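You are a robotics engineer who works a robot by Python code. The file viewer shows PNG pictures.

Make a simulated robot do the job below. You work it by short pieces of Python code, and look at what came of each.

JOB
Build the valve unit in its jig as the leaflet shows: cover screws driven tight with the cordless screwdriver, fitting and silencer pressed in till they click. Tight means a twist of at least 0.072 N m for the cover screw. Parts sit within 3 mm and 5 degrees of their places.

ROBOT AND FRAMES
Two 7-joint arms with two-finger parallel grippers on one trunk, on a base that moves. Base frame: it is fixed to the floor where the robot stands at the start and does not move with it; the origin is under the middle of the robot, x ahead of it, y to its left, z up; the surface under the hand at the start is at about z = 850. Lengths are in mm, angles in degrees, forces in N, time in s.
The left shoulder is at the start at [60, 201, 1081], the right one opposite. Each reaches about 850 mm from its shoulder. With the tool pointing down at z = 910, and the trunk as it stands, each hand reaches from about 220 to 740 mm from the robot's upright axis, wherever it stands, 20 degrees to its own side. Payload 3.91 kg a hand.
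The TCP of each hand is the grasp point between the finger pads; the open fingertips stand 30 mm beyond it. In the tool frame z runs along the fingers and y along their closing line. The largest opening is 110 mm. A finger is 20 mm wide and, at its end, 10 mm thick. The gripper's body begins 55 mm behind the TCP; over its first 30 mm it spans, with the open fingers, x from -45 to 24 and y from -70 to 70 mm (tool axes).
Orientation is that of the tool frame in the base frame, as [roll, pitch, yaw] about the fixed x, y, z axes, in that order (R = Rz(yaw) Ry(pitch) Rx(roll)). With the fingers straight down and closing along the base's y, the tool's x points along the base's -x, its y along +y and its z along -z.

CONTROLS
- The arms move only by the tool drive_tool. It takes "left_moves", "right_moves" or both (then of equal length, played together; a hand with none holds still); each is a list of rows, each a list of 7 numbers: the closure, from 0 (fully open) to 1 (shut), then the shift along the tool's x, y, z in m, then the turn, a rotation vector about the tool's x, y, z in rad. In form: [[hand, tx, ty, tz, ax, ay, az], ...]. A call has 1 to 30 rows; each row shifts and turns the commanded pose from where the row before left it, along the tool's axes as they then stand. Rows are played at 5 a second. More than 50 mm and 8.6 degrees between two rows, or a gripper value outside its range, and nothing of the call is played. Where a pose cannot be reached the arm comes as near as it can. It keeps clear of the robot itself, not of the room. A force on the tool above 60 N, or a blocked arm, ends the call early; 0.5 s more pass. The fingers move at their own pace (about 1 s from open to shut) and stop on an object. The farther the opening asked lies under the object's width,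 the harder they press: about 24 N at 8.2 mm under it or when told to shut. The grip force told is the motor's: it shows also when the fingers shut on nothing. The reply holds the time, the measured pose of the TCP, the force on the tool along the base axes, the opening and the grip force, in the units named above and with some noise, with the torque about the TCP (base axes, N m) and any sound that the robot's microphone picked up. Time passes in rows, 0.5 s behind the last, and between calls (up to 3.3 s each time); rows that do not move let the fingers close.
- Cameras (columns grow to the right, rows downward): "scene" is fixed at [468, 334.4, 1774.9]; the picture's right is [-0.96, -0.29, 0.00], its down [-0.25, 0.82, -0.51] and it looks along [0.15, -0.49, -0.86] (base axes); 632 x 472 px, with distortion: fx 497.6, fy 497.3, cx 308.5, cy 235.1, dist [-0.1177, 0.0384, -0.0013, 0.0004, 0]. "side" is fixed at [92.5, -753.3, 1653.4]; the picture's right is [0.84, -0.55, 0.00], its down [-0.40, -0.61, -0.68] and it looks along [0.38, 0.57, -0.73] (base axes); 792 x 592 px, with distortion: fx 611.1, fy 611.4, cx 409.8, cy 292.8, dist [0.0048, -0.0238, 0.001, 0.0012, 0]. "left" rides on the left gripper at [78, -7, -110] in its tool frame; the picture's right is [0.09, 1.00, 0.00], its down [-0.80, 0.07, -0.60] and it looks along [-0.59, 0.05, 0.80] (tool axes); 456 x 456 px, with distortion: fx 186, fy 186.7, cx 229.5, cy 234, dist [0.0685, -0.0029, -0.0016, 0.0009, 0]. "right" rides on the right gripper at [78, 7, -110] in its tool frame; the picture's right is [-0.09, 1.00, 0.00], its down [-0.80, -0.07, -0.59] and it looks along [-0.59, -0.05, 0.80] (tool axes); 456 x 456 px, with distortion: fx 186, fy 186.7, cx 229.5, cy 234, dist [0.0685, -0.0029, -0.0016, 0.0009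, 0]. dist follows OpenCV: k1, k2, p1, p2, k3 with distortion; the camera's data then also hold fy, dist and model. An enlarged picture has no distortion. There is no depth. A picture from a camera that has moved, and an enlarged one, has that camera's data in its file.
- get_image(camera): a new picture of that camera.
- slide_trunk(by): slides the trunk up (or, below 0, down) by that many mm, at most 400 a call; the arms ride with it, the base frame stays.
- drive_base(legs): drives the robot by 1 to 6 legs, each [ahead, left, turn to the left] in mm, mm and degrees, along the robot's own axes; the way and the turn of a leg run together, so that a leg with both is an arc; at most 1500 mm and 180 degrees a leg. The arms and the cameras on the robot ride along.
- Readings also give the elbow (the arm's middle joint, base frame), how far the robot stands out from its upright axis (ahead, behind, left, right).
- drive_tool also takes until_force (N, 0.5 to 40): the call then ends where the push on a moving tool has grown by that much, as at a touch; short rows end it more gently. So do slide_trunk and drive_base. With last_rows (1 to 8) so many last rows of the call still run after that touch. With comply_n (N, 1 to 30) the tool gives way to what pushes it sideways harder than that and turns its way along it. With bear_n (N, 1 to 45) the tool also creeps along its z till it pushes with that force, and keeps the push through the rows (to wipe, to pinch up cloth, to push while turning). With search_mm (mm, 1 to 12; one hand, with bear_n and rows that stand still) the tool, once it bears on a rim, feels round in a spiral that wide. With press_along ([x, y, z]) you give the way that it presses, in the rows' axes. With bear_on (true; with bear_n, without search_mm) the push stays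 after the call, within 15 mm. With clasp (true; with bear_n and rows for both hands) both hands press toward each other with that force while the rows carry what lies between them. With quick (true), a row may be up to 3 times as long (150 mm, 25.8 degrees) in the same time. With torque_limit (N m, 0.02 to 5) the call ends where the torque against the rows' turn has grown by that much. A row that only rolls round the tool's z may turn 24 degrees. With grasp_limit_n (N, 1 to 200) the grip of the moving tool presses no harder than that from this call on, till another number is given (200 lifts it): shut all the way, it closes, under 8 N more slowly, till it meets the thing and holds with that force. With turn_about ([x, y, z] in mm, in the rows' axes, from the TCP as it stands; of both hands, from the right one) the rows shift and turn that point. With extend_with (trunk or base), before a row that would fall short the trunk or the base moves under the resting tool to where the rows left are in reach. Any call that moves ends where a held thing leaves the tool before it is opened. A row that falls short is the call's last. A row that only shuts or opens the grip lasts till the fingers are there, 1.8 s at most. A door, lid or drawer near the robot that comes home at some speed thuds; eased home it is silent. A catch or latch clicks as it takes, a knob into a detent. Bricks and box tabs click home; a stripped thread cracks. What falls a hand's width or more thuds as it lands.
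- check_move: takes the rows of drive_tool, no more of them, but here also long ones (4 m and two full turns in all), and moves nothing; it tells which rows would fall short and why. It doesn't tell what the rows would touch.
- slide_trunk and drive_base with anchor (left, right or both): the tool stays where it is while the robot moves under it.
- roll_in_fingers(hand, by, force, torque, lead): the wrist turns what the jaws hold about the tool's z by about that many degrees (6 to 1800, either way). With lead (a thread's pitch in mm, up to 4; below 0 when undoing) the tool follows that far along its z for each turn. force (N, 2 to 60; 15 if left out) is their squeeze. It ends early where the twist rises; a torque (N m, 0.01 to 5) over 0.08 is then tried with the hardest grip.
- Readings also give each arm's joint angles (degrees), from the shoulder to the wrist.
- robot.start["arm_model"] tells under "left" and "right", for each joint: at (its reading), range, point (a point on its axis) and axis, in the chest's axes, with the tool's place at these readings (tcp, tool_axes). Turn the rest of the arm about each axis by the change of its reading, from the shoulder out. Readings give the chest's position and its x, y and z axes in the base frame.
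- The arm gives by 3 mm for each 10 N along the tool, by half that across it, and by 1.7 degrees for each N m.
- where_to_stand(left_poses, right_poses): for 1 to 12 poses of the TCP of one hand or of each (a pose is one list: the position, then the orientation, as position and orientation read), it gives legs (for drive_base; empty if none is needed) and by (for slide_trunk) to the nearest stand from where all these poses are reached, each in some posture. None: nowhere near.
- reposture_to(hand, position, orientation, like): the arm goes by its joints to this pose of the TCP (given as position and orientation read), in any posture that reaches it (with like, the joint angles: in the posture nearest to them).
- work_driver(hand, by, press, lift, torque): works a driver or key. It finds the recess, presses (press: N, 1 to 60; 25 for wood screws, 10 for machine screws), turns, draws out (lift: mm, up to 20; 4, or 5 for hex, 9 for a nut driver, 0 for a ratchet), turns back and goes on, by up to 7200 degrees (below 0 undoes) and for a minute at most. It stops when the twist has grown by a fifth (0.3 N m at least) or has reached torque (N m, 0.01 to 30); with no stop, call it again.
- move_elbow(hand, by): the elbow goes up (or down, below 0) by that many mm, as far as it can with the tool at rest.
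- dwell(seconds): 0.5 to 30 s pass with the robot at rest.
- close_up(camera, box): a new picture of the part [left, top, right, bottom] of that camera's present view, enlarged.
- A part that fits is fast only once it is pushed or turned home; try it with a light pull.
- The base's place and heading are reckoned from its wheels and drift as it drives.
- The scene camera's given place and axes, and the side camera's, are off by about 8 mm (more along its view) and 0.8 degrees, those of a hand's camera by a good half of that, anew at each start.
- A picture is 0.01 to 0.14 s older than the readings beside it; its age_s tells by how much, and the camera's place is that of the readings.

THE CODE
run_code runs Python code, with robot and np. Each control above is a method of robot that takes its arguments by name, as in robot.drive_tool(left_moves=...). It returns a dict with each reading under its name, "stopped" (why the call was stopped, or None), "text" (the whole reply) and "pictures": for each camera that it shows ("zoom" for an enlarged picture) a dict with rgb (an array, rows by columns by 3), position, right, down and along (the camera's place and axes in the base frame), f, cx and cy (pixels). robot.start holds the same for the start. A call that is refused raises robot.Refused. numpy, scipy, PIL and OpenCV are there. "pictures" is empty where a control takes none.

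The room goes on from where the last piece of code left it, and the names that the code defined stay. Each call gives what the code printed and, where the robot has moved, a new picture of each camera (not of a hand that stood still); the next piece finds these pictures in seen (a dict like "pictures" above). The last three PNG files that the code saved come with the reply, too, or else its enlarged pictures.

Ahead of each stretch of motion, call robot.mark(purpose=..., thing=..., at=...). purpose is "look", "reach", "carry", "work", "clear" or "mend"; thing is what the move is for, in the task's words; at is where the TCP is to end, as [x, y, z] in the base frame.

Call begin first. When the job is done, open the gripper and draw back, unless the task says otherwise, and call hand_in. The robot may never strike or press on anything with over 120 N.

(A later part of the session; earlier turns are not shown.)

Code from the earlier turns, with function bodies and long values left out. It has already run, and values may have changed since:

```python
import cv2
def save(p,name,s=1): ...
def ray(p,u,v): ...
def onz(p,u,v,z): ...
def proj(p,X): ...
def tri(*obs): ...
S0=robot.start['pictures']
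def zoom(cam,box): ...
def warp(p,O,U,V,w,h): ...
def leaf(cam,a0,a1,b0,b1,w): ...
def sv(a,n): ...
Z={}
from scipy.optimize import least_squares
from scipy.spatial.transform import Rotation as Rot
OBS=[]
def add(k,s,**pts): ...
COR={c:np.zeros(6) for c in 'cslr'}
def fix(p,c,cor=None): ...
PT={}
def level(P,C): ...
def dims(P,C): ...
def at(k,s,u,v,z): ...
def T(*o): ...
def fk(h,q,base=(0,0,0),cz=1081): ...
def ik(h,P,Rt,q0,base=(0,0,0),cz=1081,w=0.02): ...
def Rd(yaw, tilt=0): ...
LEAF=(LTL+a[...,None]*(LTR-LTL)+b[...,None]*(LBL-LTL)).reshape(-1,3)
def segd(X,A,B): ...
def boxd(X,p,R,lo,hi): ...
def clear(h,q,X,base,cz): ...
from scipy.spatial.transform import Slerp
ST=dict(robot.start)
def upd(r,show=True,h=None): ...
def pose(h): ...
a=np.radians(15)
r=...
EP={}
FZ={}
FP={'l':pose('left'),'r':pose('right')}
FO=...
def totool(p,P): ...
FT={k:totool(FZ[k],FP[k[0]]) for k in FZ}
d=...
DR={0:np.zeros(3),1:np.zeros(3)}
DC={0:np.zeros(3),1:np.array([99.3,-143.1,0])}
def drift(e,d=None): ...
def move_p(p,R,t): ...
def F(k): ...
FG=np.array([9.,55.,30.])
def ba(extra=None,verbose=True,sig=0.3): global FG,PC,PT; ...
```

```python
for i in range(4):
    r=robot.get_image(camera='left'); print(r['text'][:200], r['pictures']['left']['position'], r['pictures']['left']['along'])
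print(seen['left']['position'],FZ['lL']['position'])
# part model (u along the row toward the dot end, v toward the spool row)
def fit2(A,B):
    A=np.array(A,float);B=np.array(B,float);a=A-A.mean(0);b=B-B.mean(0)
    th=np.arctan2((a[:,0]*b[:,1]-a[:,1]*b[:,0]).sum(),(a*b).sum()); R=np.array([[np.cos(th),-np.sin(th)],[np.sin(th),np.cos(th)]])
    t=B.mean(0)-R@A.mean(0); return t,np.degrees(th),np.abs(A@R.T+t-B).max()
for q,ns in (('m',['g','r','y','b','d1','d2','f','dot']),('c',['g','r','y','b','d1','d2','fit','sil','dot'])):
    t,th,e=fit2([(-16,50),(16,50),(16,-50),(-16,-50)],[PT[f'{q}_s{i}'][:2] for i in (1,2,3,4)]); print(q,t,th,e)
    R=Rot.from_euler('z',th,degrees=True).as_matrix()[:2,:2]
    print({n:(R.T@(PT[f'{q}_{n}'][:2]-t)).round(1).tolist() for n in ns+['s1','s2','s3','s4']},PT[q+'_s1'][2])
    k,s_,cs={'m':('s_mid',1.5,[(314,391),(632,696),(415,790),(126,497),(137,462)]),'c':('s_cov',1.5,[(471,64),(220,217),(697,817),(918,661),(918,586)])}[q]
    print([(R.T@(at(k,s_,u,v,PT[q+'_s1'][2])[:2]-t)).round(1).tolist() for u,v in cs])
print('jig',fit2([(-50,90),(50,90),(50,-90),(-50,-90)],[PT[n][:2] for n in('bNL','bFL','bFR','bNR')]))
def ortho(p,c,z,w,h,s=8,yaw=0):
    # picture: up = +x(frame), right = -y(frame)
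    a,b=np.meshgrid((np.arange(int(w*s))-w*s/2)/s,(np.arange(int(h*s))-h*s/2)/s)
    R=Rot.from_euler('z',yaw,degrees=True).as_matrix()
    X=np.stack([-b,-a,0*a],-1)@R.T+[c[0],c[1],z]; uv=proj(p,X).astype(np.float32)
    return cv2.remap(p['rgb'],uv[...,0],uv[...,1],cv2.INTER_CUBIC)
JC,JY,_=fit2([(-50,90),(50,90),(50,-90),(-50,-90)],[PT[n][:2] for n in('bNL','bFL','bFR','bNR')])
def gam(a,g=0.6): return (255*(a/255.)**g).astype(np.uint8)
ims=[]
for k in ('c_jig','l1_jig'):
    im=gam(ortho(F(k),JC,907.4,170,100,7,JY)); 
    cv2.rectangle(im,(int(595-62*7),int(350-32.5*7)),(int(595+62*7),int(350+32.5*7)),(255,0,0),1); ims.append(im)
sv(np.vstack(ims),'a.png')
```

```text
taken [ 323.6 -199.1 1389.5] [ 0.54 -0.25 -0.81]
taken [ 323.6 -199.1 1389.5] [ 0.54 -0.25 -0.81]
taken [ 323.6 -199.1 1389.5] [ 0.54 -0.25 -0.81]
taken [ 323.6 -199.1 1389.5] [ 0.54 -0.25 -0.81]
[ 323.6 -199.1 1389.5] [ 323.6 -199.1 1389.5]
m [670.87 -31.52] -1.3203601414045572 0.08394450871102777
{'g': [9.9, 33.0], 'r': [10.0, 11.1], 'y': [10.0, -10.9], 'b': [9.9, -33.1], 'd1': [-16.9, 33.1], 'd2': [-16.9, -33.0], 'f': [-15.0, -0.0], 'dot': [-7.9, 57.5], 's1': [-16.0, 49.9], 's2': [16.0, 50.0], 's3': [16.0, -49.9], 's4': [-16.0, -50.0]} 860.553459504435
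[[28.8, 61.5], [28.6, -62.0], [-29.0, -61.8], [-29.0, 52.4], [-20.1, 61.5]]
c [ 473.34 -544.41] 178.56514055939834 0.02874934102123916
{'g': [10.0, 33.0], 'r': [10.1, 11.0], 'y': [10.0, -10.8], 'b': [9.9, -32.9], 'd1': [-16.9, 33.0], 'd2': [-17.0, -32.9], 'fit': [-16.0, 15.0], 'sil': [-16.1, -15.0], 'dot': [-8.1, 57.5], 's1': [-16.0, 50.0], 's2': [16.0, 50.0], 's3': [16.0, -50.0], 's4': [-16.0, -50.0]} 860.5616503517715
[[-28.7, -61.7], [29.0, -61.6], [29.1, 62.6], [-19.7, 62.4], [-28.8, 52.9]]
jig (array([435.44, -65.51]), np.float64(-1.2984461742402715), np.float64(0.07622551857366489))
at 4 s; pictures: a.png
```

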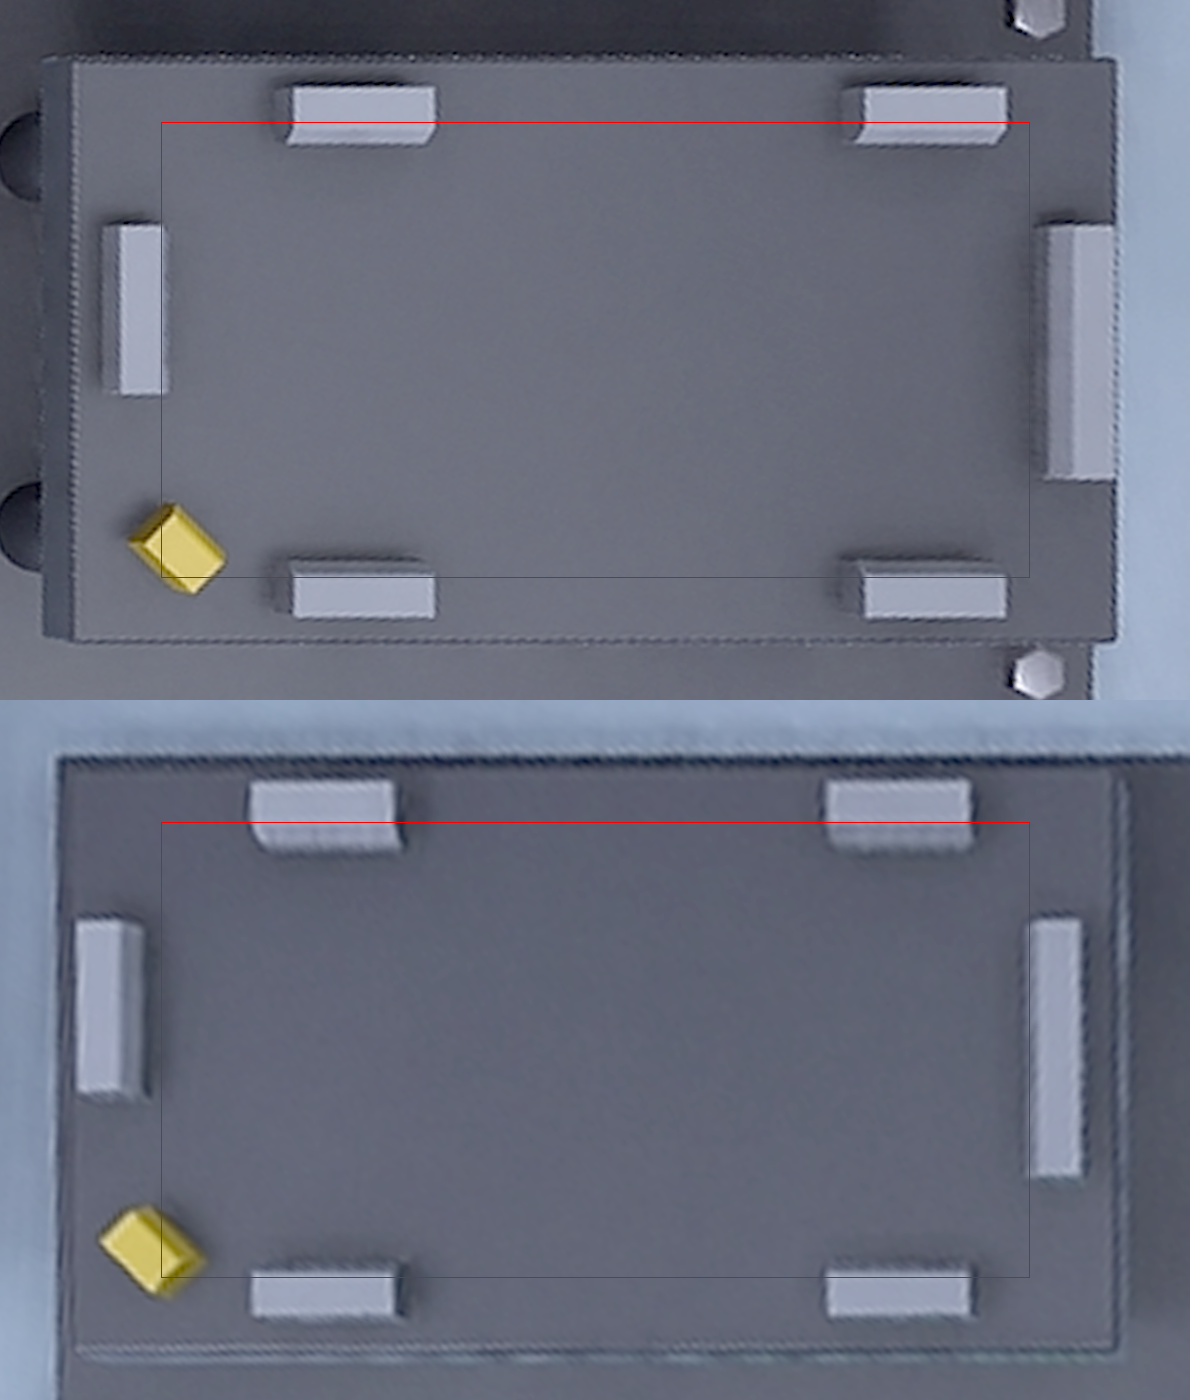

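```python
EPOCH=1
PAIRS={'left':[],'right':[]}
def campose(h):
    p=robot.get_image(camera=h)['pictures'][h]
    R=np.stack([p['right'],p['down'],p['along']],1); U,_,Vt=np.linalg.svd(R); return np.array(p['position']),U@Vt
def logpair(h):
    t,R=pose(h); c,C=campose(h); PAIRS[h].append((R.T@(c-t),Rot.from_matrix(R.T@C)))
logpair('left');logpair('right')
for h in PAIRS:
    t=np.array(robot.start[h+'_position']);R=Rot.from_euler('xyz',robot.start[h+'_orientation'],degrees=True).as_matrix();p=S0[h]
    PAIRS[h].append((R.T@(p['position']-t),Rot.from_matrix(R.T@np.stack([p['right'],p['down'],p['along']],1))))
def W2R(p,R):   # measured world -> the robot's reckoned frame
    Q,t=drift(EPOCH); return Q.T@(np.array(p,float)-t),Q.T@R
def wpose(h):
    Q,t=drift(EPOCH); p,R=pose(h); return Q@p+t,Q@R
CL={'left':0.,'right':0.}
def cl(w): return float(np.clip(1-w/110.,0,1))
def dense(p0,R0,c0,wps,rad=40):
    P=[np.array(p0,float)];Rs=[R0];C=[c0];rr=[0]
    for w in wps:
        P.append(np.array(w[0],float) if w[0] is not None else P[-1]);Rs.append(w[1] if w[1] is not None else Rs[-1]);C.append(w[2] if len(w)>2 and w[2] is not None else C[-1]);rr.append(w[3] if len(w)>3 else rad)
    n=len(P); L=[max(np.linalg.norm(P[i+1]-P[i]),1e-6) for i in range(n-1)]
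    sl=Slerp(np.arange(n),Rot.from_matrix(np.array(Rs)))
    def lin(u):
        i=min(int(u),n-2);f=u-i;return P[i]*(1-f)+P[i+1]*f, sl(u), C[i]*(1-f)+C[i+1]*f
    out=[]
    for u in np.linspace(0,n-1,(n-1)*80+1):
        p,R,c=lin(u); k=int(round(u))
        if 0<k<n-1 and rr[k]>0:
            a=min(.5,rr[k]/L[k-1]);b=min(.5,rr[k]/L[k])
            if k-a<u<k+b:
                s=(u-k+a)/a/2 if u<k else .5+(u-k)/b/2
                A,B,D=lin(k-a),lin(k),lin(k+b)
                p=(1-s)**2*A[0]+2*s*(1-s)*B[0]+s*s*D[0]
        out.append((p,R.as_matrix(),c))
    return out
def plan(h,wps,v=42,w=8.0,rad=40,start=None,n=None,ease=1.2):
    p0,R0=start if start else wpose(h)
    D=dense(p0,R0,CL[h],wps,rad)
    cost=[0]+[max(np.linalg.norm(D[i+1][0]-D[i][0])/v,np.degrees(Rot.from_matrix(D[i][1].T@D[i+1][1]).magnitude())/w,1e-9) for i in range(len(D)-1)]
    S=np.cumsum(cost); N=n or max(2,int(np.ceil(S[-1]+ease)))
    vel=np.minimum(1,np.minimum(np.arange(N)+.5,N-np.arange(N)-.5)/max(ease,1e-6)); s=np.cumsum(vel)/vel.sum()*S[-1]
    PP=np.array([d[0] for d in D]); sl=Slerp(S,Rot.from_matrix(np.array([d[1] for d in D]))); CC=[d[2] for d in D]
    return [(np.array([np.interp(x,S,PP[:,j]) for j in range(3)]),sl(min(x,S[-1])).as_matrix(),float(np.interp(x,S,CC))) for x in s]
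def torows(h,seq,start=None):
    p,R=start if start else wpose(h); rows=[]
    for q,Q,c in seq:
        rows.append([float(c)]+[float(x) for x in R.T@(q-p)/1000]+[float(x) for x in Rot.from_matrix(R.T@Q).as_rotvec()]); p,R=q,Q
    return rows
def run(h,rows,show=True,**kw):
    for i in range(0,len(rows),30):
        r=upd(robot.drive_tool(**{h+'_moves':rows[i:i+30]},**kw),False); CL[h]=rows[i:i+30][-1][0]
        if r['stopped']: break
    logpair(h)
    if show: brief(r,h)
    return r
def brief(r,h):
    known=('clock','left_','right_','trunk travel','robot x','stands out','chest')
    ex=[l for l in r['text'].split('\n') if not l.startswith(known)]
    p,R=wpose(h)
    print(f"[{r['clock']}] {h} W{p} ori{r[h+'_orientation']} F{r[h+'_force']} T{r[h+'_torque']} w{r[h+'_grip_width']} g{r[h+'_finger_force']} q{r[h+'_joint angles']} elb{r[h+'_elbow']} chest z {r['chest position'][2]} stop:{r['stopped']}",ex,{k:v for k,v in r.items() if 'mean' in k and not k.startswith({'left':'right','right':'left'}[h])})
def go(h,wps,hold=0,check=False,v=42,w=8.0,rad=40,n=None,ease=1.2,**kw):
    seq=plan(h,wps,v,w,rad,n=n,ease=ease); seq+= [seq[-1]]*hold
    rows=torows(h,seq)
    if check:
        print(len(rows),'rows',robot.check_move(**{h+'_moves':rows[:30]})['text']); return seq
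    return run(h,rows,**kw)
def mark(purpose,thing,at): robot.mark(purpose=purpose,thing=thing,at=[round(float(x),1) for x in at])
LAY={'g':(10,33),'r':(10,11),'y':(10,-11),'b':(10,-33),'d1':(-17,33),'d2':(-17,-33),'f':(-15,0),'fit':(-16,15),'sil':(-16,-15),'s1':(-16,50),'s2':(16,50),'s3':(16,-50),'s4':(-16,-50),'dot':(-8,57.5)}
bp={'dot':(542,116),'s1':(497,130),'s2':(615,176),'s3':(396,534),'s4':(274,484),'g':(557,226),'r':(510,303),'y':(461,381),'b':(412,461),'d1':(457,187),'f':(392,305),'d2':(310,420)}
BC,BY,e=fit2([LAY[n] for n in bp],[at('c_body',1.5,*bp[n],870.6)[:2] for n in bp]); print(BC,BY,e)
RB=Rd(BY-180-90)
wps=[([600,-40,1230],Rd(-65),cl(90),120),([BC[0],BC[1],1090],RB,cl(82),90),([BC[0],BC[1],945],RB,cl(82))]
seq=go('left',wps,check=True)
B1=tuple(ST['robot x, y, heading']); q=np.array(ST['left_joint angles'])
for p,R,c in seq:
    q,e=ik('left',p,R,q,B1,1146); print(p.round(),q.round(),min(clear('left',q,LEAF,B1,1146).values()).round())
```

```text
[854.95 -26.51] 173.4872154255961 0.16087662122777147
18 rows every row is in reach
[ 406. -220. 1277.] [-46.   5.  -3.  97. -14.  92.  41.] 355.0
[ 435. -192. 1270.] [-42.   2.  -7.  98. -16.  92.  30.] 328.0
[ 465. -165. 1262.] [-39.   0. -10.  99. -18.  91.  17.] 303.0
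[ 495. -137. 1255.] [-35.  -1. -14.  99. -19.  90.   5.] 280.0
[ 525. -109. 1248.] [-31.  -1. -18.  98. -20.  88.  -8.] 260.0
[ 557.  -85. 1238.] [-27.   0. -22.  96. -20.  86. -21.] 241.0
[ 592.  -65. 1226.] [-23.   4. -25.  93. -19.  84. -34.] 222.0
[ 627.  -50. 1211.] [-17.   9. -27.  88. -16.  81. -46.] 204.0
[ 663.  -40. 1194.] [-11.  14. -27.  83. -13.  79. -56.] 185.0
[ 700.  -35. 1175.] [ -6.  21. -27.  77. -10.  78. -65.] 166.0
[ 736.  -33. 1155.] [ -0.  27. -25.  70.  -8.  77. -73.] 148.0
[ 772.  -31. 1135.] [  5.  34. -23.  62.  -6.  78. -79.] 135.0
[ 807.  -29. 1113.] [  9.  41. -22.  52.  -4.  80. -86.] 127.0
[ 835.  -28. 1083.] [ 13.  48. -20.  44.  -4.  81. -92.] 124.0
[ 852.  -27. 1045.] [ 16.  54. -19.  40.  -3.  79. -93.] 124.0
[ 855.  -27. 1004.] [ 17.  57. -19.  41.  -2.  74. -93.] 125.0
[855. -27. 962.] [ 18.  60. -19.  43.  -2.  70. -93.] 109.0
[855. -27. 945.] [ 19.  61. -18.  43.  -2.  68. -93.] 104.0
at 4 s; pictures: scene, side
```

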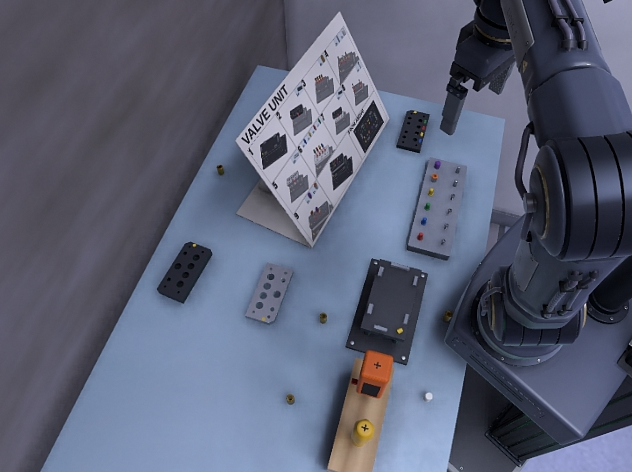

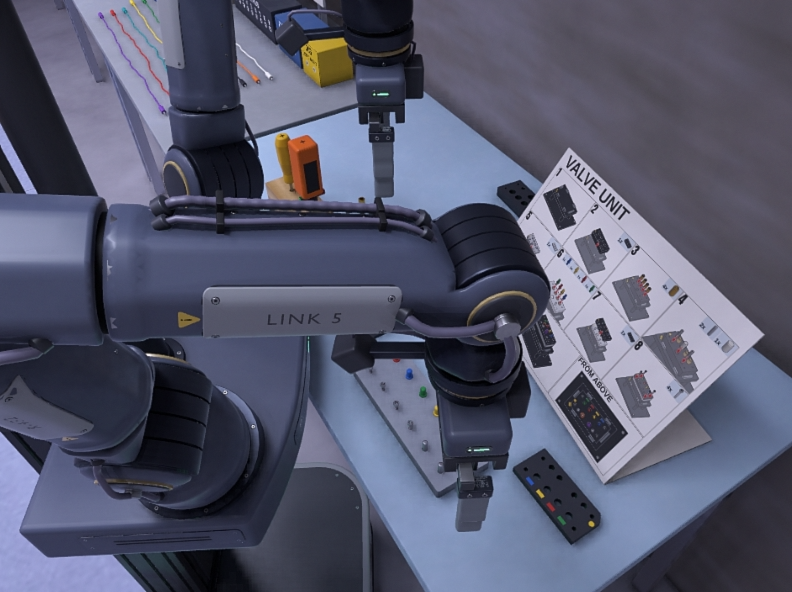

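```python
mark('reach','valve body',[BC[0],BC[1],883])
r=go('left',wps)
Z['l2_body']=zoom('left',[150,110,320,280]); EP['l2_body']=1
save(Z['l2_body'],'a.png',2)
print({n:((proj(F('l2_body'),[*(BC+Rot.from_euler('z',BY,degrees=True).as_matrix()[:2,:2]@LAY[n]),870.6])+.5)*2-.5).round().tolist() for n in bp})
```

```text
[8.7] left W[853.77 -26.67 944.8 ] ori[-179.8, 0.1, 83.6] F[0.2, 0.2, 0.3] T[-0.02, -0.01, 0.0] w82.4 g0.1 q[18.2, 60.8, -20.1, 43.8, -0.3, 67.7, -93.6] elb[565.7, -11.6, 1269.6] chest z 1146.1 stop:None ["left joints allow a turn about the tool's z of: [90.0, -280.0]"] {}
{'dot': [440.0, 660.0], 's1': [480.0, 635.0], 's2': [333.0, 625.0], 's3': [352.0, 106.0], 's4': [552.0, 125.0], 'g': [364.0, 560.0], 'r': [370.0, 462.0], 'y': [376.0, 351.0], 'b': [383.0, 223.0], 'd1': [494.0, 569.0], 'f': [505.0, 419.0], 'd2': [542.0, 237.0]}
at 9 s; pictures: scene, left, side, a.png
```

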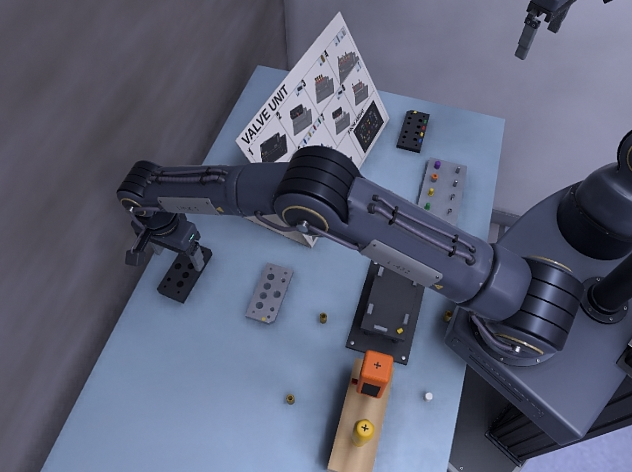

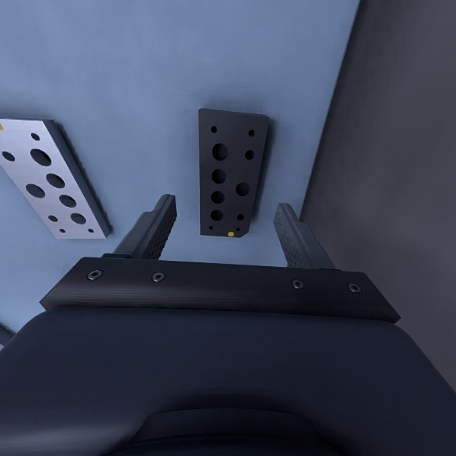

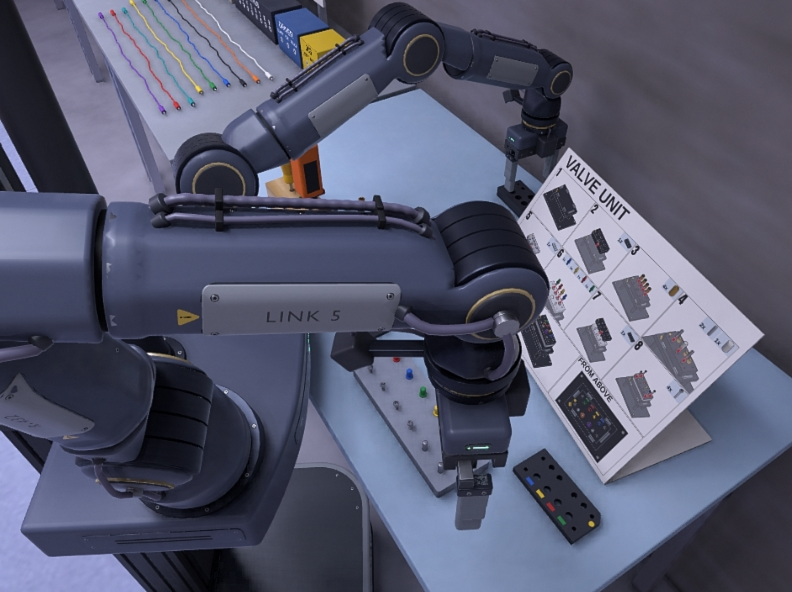

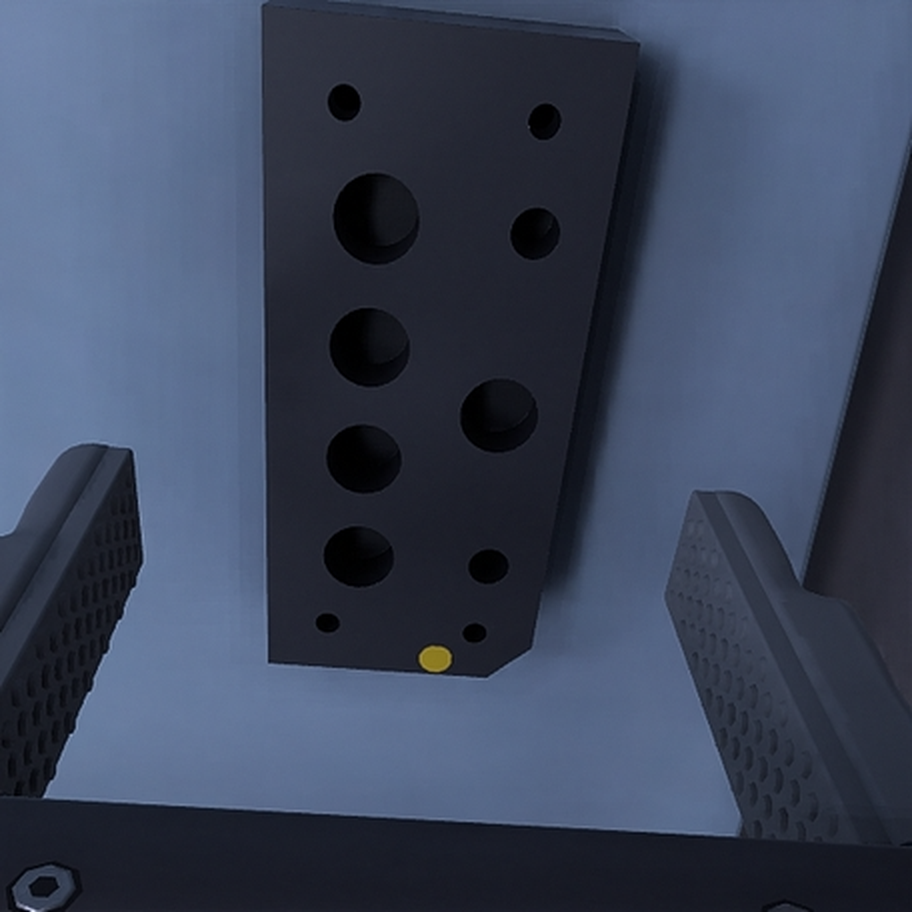

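```python
for h in PAIRS:
    for t,R in PAIRS[h]: print(h,t,R.as_euler('xyz',degrees=True))
add('l2_body',2,b_dot=(435,658),b_s1=(474,633),b_s2=(327,623),b_s3=(344,102),b_s4=(544,121),b_g=(358,556),b_r=(364,459),b_y=(369,347),b_b=(376,218),b_d1=(488,566),b_f=(499,415),b_d2=(535,233))
add('c_body',1.5,**{'b_'+n:bp[n] for n in('dot','s1','s2','g','d1','f')})
def mount(h):
    t=np.mean([a for a,b in PAIRS[h]],0); R=Rot.concatenate([b for a,b in PAIRS[h]]).mean().as_matrix()
    nom=np.array([78,-7 if h=='left' else 7,-110.]); n=len(PAIRS[h])
    return (t*n+nom*2)/(n+2),R
def intool(p,h):
    t,R=mount(h); q=dict(p); q['position']=t; q['right'],q['down'],q['along']=R.T; return q
def refinger():
    for k in FZ: FT[k]=intool(FZ[k],{'l':'left','r':'right'}[k[0]])
def dims2(P,C):
    o=dims(P,C); o.append((np.linalg.norm(P['b_s1']-P['b_s4'])-100)/.2); o.append((np.linalg.norm(P['b_s2']-P['b_s3'])-100)/.2)
    o.append((P['m_f'][2]-P['c_r'][2])/.3)
    return o
refinger(); s=ba(dims2)
def platepose(q):
    ns=[n for n in LAY if q+'_'+n in PT]; t,th,e=fit2([LAY[n] for n in ns],[PT[q+'_'+n][:2] for n in ns]); return t,th,np.mean([PT[q+'_'+n][2] for n in ns]),e
for q in 'bmc': print(q,platepose(q))
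JC,JY,_=fit2([(-50,90),(50,90),(50,-90),(-50,-90)],[PT[n][:2] for n in('bNL','bFL','bFR','bNR')]); print(JC,JY,PT['tNL'],PT['slB'])
```

```text
left [  77.75   -5.71 -109.47] [-36.33  -0.19  85.01]
left [  77.58   -6.1  -110.13] [-36.69  -0.06  84.92]
left [  78.14   -7.16 -109.41] [-36.36   0.03  85.  ]
right [  77.62    6.93 -110.04] [-36.3    0.04  95.07]
right [  78.12    7.35 -109.32] [-36.46  -0.13  95.11]
{'c': array([ 2.24,  6.05,  1.81,  0.17, -0.59,  0.7 ]), 's': array([ 0.55, -2.12, -5.5 ,  0.54, -0.16, -0.28]), 'l': array([ 1.63, -0.04,  3.35,  0.  ,  0.23,  0.31]), 'r': array([ 2.26,  0.91, -3.28, -0.63, -0.26, -0.18])} {0: array([0., 0., 0.]), 1: array([-0.66,  0.72, -0.04])} [ 9.53 55.18 30.01]
finger res 0.11
c_body 0.08(b_r 0.2) c_cov 0.14(c_dot 0.2) c_drv 0.28(filt 0.4) c_jig 0.50(gNR 0.8) c_mid 0.16(slB 0.3) c_sl3 0.29(slC 0.3) c_tray 0.29(purple 0.5) l1_jig 0.50(tFL 1.3) l1_tray 0.23(green 0.4) l2_body 0.07(b_s4 0.1) l_drv 0.59(filt 0.9) l_jig 0.60(tNL 1.7) r_cov 0.13(c_dot 0.3) r_jig 0.35(slC 0.5) r_tray 0.37(purple 1.0) s_cov 0.09(c_b 0.2) s_drv 0.32(filt 0.4) s_jig 0.34(tNR 0.6) s_mid 0.09(m_d2 0.2) s_tray 0.19(purple 0.4)
l [ 222.8   62.5 1325. ] [-0.06  0.01  0.04  0.14 -0.03  0.03]
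l [ 323.6 -199.1 1389.5] [-0.01 -0.04  0.   -0.14  0.02  0.01]
l [ 856.5   51.4 1054.1] [ 0.03  0.02 -0.03 -0.    0.01  0.01]
r [ 280.  -257.5 1233.7] [ 0.04 -0.01 -0.03 -0.05 -0.01 -0.06]
b (array([854.5 , -25.93]), np.float64(173.53631697016672), np.float64(870.4296711438318), np.float64(0.13578063033675392))
m (array([670.5 , -31.09]), np.float64(-1.3010503049168247), np.float64(860.3489021253008), np.float64(0.15742264353991686))
c (array([ 473.3 , -544.13]), np.float64(178.60472521383292), np.float64(860.4246849529039), np.float64(0.15117166480763444))
[435.12 -65.21] -1.2669464764043086 [395.48  10.27 907.13] [552.58  -8.12 871.59]
at 9 s; pictures: none, as the robot has not moved
```

```python
def pose(h):
    c,C=campose(h); t,M=mount(h); R=C@M.T; return c-R@t,R
def rpose(h): return np.array(ST[h+'_position'],float), Rot.from_euler('xyz',ST[h+'_orientation'],degrees=True).as_matrix()
def logpair(h):
    t,R=rpose(h); c,C=campose(h); PAIRS[h].append((R.T@(c-t),Rot.from_matrix(R.T@C)))
def grip(h,w,**kw): return run(h,[[cl(w),0,0,0,0,0,0]],**kw)
BC,BY,_,_=platepose('b'); RB=Rd(BY-270)
r=go('left',[([BC[0],BC[1],884],RB,cl(74))],v=30)
if not r['stopped']: r=grip('left',40)
```

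```text
[9.8] left W[854.57 -25.17 883.55] ori[-179.9, 0.2, 83.5] F[0.4, -0.3, 0.1] T[-0.04, 0.0, 0.03] w74.5 g0.1 q[20.8, 66.9, -19.1, 41.9, -0.2, 62.9, -93.8] elb[578.6, -14.1, 1231.1] chest z 1146.1 stop:None ["left joints allow a turn about the tool's z of: [90.0, -280.0]"] {}
[10.6] left W[854.63 -25.78 883.72] ori[-179.9, 0.2, 83.6] F[0.7, 1.3, -0.2] T[-0.03, 0.07, -0.02] w57.9 g23.9 q[20.7, 67.0, -19.1, 41.8, -0.2, 63.1, -93.7] elb[579.1, -14.5, 1232.6] chest z 1146.1 stop:None ["left joints allow a turn about the tool's z of: [90.0, -280.0]"] {'left_mean force': [0.14, -0.09, 0.11]}
at 11 s; pictures: scene, left, side
```

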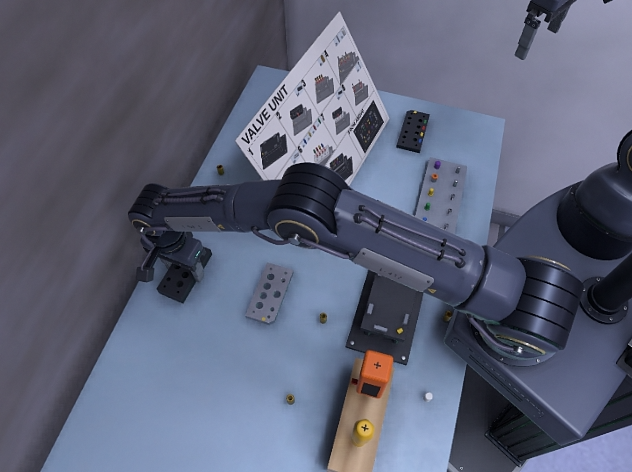

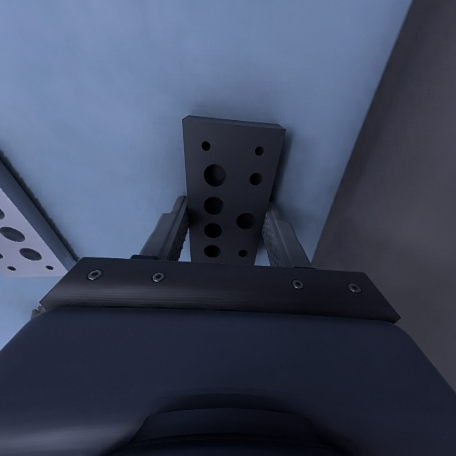

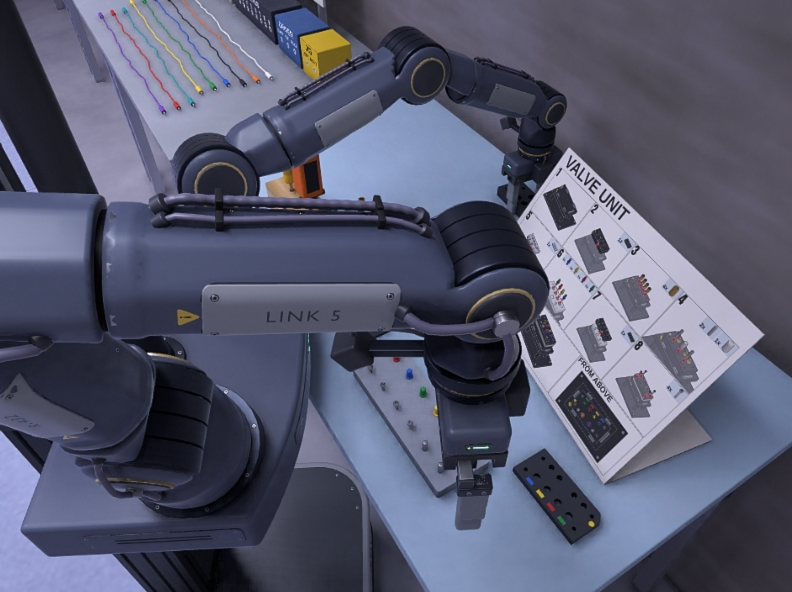

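```python
p0,R0=wpose('left'); GB=(R0.T@(np.array([*BC,870.43])-p0)); print('body top centre in tool',GB)
RJ=Rd(JY+90)
wps=[(p0+[0,0,45],Rd(-93),None,25),([740,-30,1000],Rd(-45),None,60),([590,-45,1010],Rd(25),None,60),([JC[0]+10,JC[1],1000],Rd(84),None,25),([JC[0],JC[1],966],RJ)]
seq=go('left',wps,check=True,w=8.3)
q=np.array(ST['left_joint angles'])
for p,R,c in seq[::3]+seq[-1:]:
    q,e=ik('left',p,R,q,B1,1146); print(p.round(),q.round(),min(clear('left',q,LEAF,B1,1146).values()).round())
```

```text
body top centre in tool [-0.14 -0.09 13.29]
25 rows every row is in reach
[855. -26. 901.] [ 20.  66. -19.  42.  -0.  64. -92.] 101.0
[809. -27. 957.] [ 12.  53. -26.  61.   3.  60. -72.] 87.0
[750. -30. 989.] [  2.  43. -34.  79.   6.  54. -50.] 69.0
[ 698.  -34. 1002.] [ -8.  38. -43.  92.   9.  50. -27.] 66.0
[ 646.  -39. 1006.] [-19.  34. -53. 103.  12.  45.  -5.] 79.0
[ 595.  -45. 1008.] [-32.  33. -64. 114.  17.  42.  16.] 107.0
[ 536.  -53. 1006.] [-47.  35. -76. 126.  25.  38.  35.] 148.0
[ 476.  -61. 1002.] [-61.  39. -85. 136.  35.  37.  53.] 185.0
[435. -65. 966.] [-57.  41. -76. 145.  50.  27.  59.] 195.0
[435. -65. 966.] [-57.  41. -76. 145.  50.  27.  59.] 195.0
at 11 s; pictures: scene, side
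```

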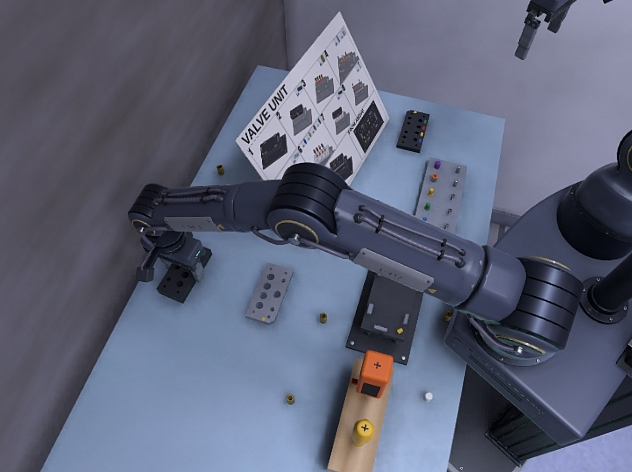

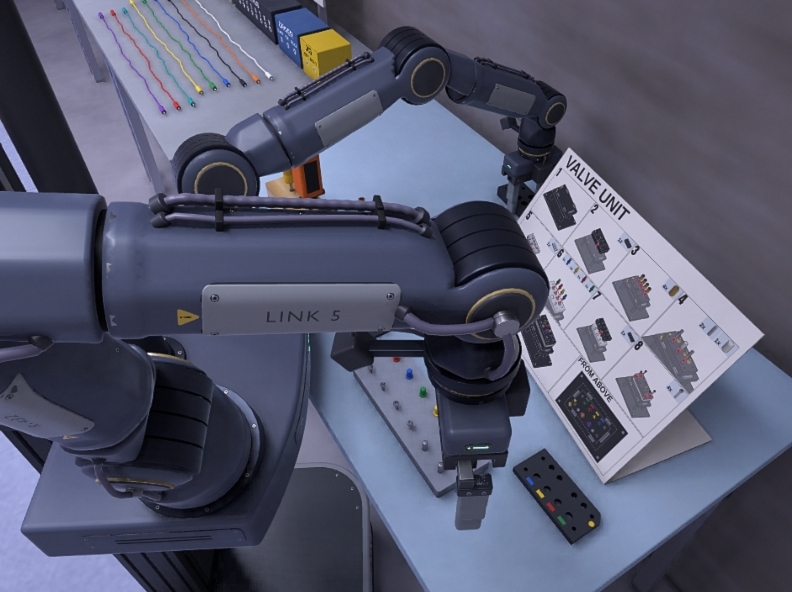

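```python
mark('carry','valve body',[JC[0],JC[1],942.5])
r=go('left',wps,w=8.3)
Z['l3']=zoom('left',[140,85,330,275]); EP['l3']=1; Z['c3']=zoom('scene',[340,255,445,360])
sv(gam(cv2.resize(Z['l3']['rgb'],None,fx=2.5,fy=2.5,interpolation=cv2.INTER_CUBIC),.75),'a.png'); sv(gam(cv2.resize(Z['c3']['rgb'],None,fx=1.5,fy=1.5,interpolation=cv2.INTER_CUBIC),.75),'b.png')
```

```text
[16.2] left W[433.65 -65.6  966.41] ori[-179.7, 0.2, -91.6] F[-1.2, 0.1, -1.8] T[-0.03, 0.03, 0.0] w57.9 g24.4 q[-56.0, 37.9, -73.5, 144.9, 43.9, 23.8, 65.7] elb[316.1, -114.6, 1453.5] chest z 1145.5 stop:None ["left joints allow a turn about the tool's z of: [330.0, -130.0]"] {}
at 16 s; pictures: scene, left, side, a.png, b.png
```

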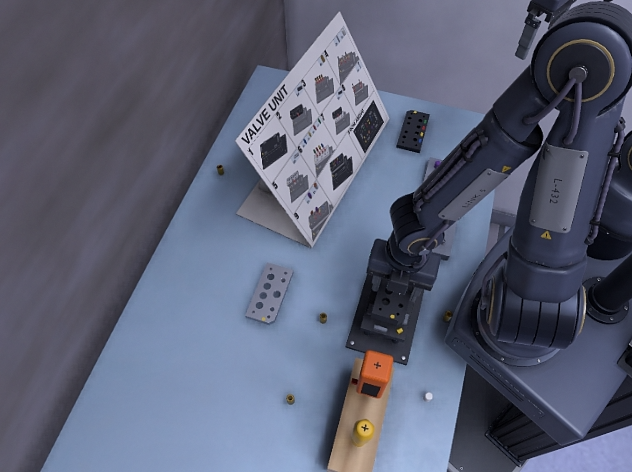

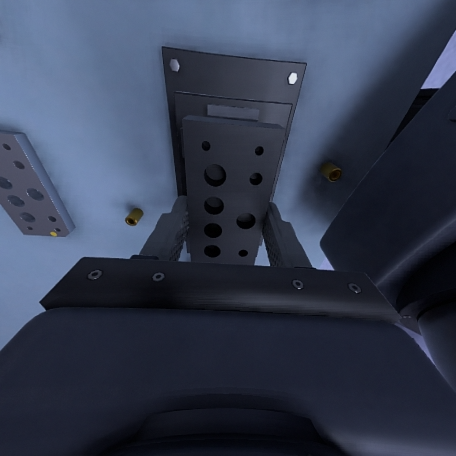

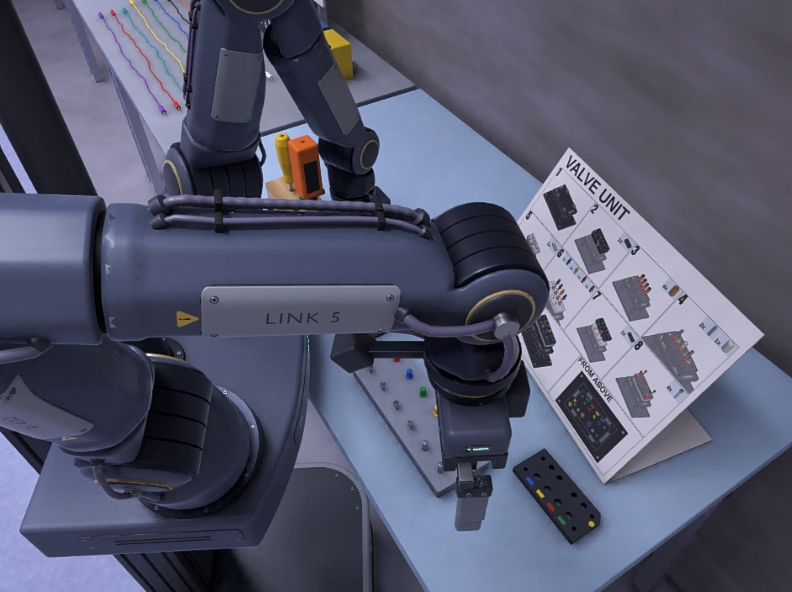

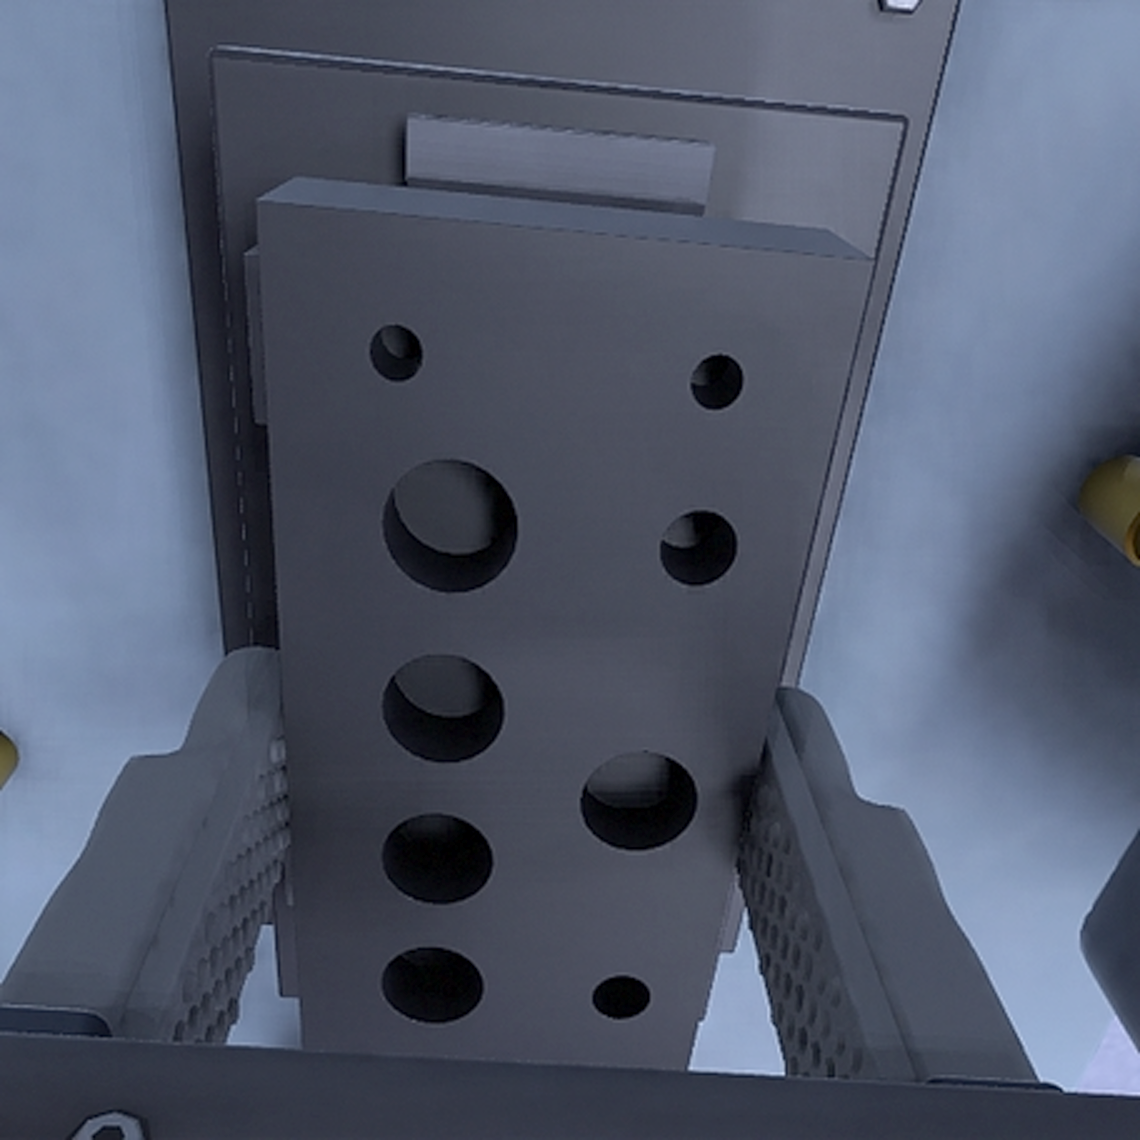

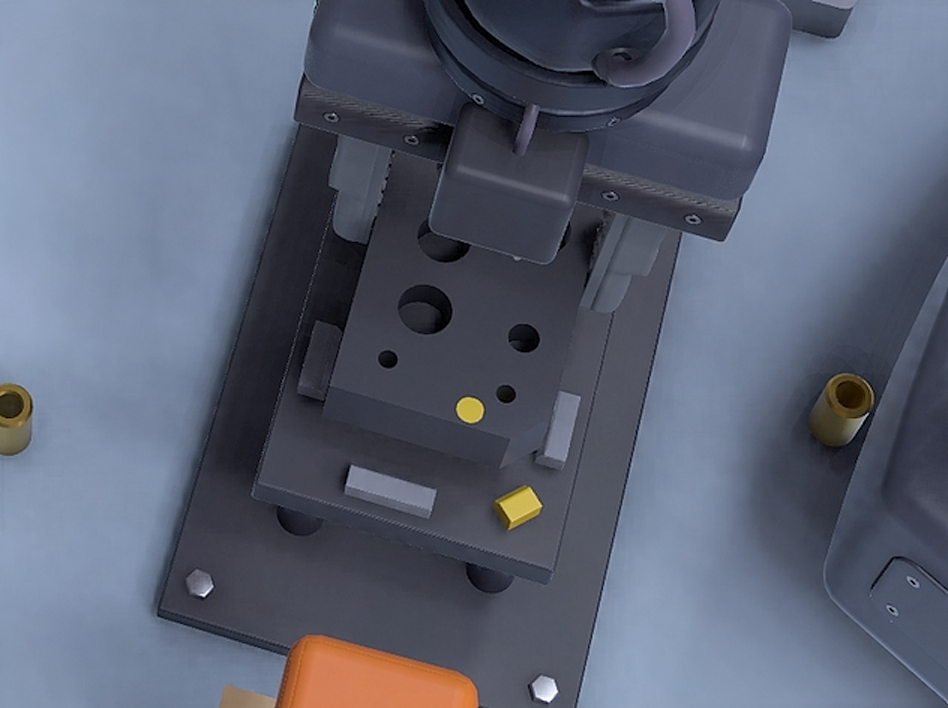

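```python
def platefit(obs,x0):
    # obs: list of (key,scale,{name:(u,v)}) ; returns pose of the top face centre
    Fs={k:F(k) for k,_,_ in obs}
    def f(x):
        R=Rot.from_euler('xyz',x[3:],degrees=True).as_matrix(); o=[]
        for k,s_,d in obs:
            X=np.array([[*LAY[n],0] for n in d])@R.T+x[:3]; uv=(np.array(list(d.values()))+.5)/s_-.5
            o.append(((proj(Fs[k],X)-uv)*(((X-Fs[k]['position'])@Fs[k]['along'])/Fs[k]['f'])[:,None]).ravel())
        return np.concatenate(o+[x[3:5]*0.05])
    s=least_squares(f,x0); return s.x,np.abs(s.fun).max().round(2)
oL=('l3',2.5,dict(s3=(396,352),s4=(717,381),b=(450,524),y=(444,707),r=(438,858),g=(433,984),f=(639,799),d2=(698,547),d1=(621,997)))
oC=('c3',1.5,dict(dot=(470,409),s1=(506,394),s2=(388,359),g=(425,309),d1=(523,338)))
for o in ([oL],[oC],[oL,oC]): print(platefit(o,[*JC,953,0,0,JY]))
print('tFR',at('l3',2.5,212,57,907.1),PT['tFR'],'tNR',at('l3',2.5,905,123,907.1),PT['tNR'])
print('bFL',at('c3',1.5,200,583,858.4),PT['bFL'],at('c3',1.5,543,689,858.4),PT['bNL'])
Rj=Rot.from_euler('z',JY,degrees=True).as_matrix()[:2,:2]
print('model corners',JC+Rj@[41.3,-75],JC+Rj@[-41.3,-75])
print([(Rj.T@(at('l3',2.5,u,v,914)[:2]-JC)) for u,v in [(407,117),(714,144)]])
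```

```text
(array([433.75, -66.08, 951.65,   0.56,   0.53,  -1.6 ]), np.float64(0.2))
(array([434.72, -69.06, 947.12,   1.16,  -0.76,  -1.26]), np.float64(0.2))
(array([434.03, -66.78, 952.94,  -0.01,   0.16,  -2.02]), np.float64(0.6))
tFR [ 473.89 -138.07  907.1 ] [ 474.46 -140.66  907.14] tNR [ 390.58 -136.26  907.1 ] [ 392.31 -138.49  907.22]
bFL [487.05  23.64 858.4 ] [487.16  23.74 858.48] [387.46  26.27 858.4 ] [387.1   25.85 858.44]
model corners [ 474.75 -141.1 ] [ 392.17 -139.27]
[array([ 16.8 , -68.29]), array([-19.19, -68.46])]
at 16 s; pictures: none, as the robot has not moved
```

```python
Z['l3b']=zoom('left',[115,40,350,235]); EP['l3b']=1
im=gam(cv2.resize(Z['l3b']['rgb'],None,fx=3,fy=3,interpolation=cv2.INTER_CUBIC),.75)
def marks(im,k,s_,pts,col=(255,0,0)):
    for X in pts:
        u,v=(proj(F(k),X)+.5)*s_-.5; cv2.drawMarker(im,(int(round(u)),int(round(v))),col,cv2.MARKER_CROSS,10,1)
marks(im,'l3b',3,[PT[n] for n in ('bFR','bNR','gFR','gNR','tFR','tNR','slA','slB')]); sv(im,'a.png')
print({n:((proj(F('l3b'),PT[n])+.5)*3-.5).round() for n in ('bFR','bNR','gFR','gNR','tFR','tNR','slA','slB')})
```

```text
{'bFR': array([347., 254.]), 'bNR': array([1020.,  323.]), 'gFR': array([280., 159.]), 'gNR': array([1092.,  245.]), 'tFR': array([342., 391.]), 'tNR': array([1017.,  460.]), 'slA': array([1276.,  869.]), 'slB': array([  86., 1139.])}
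at 16 s; pictures: a.png
```

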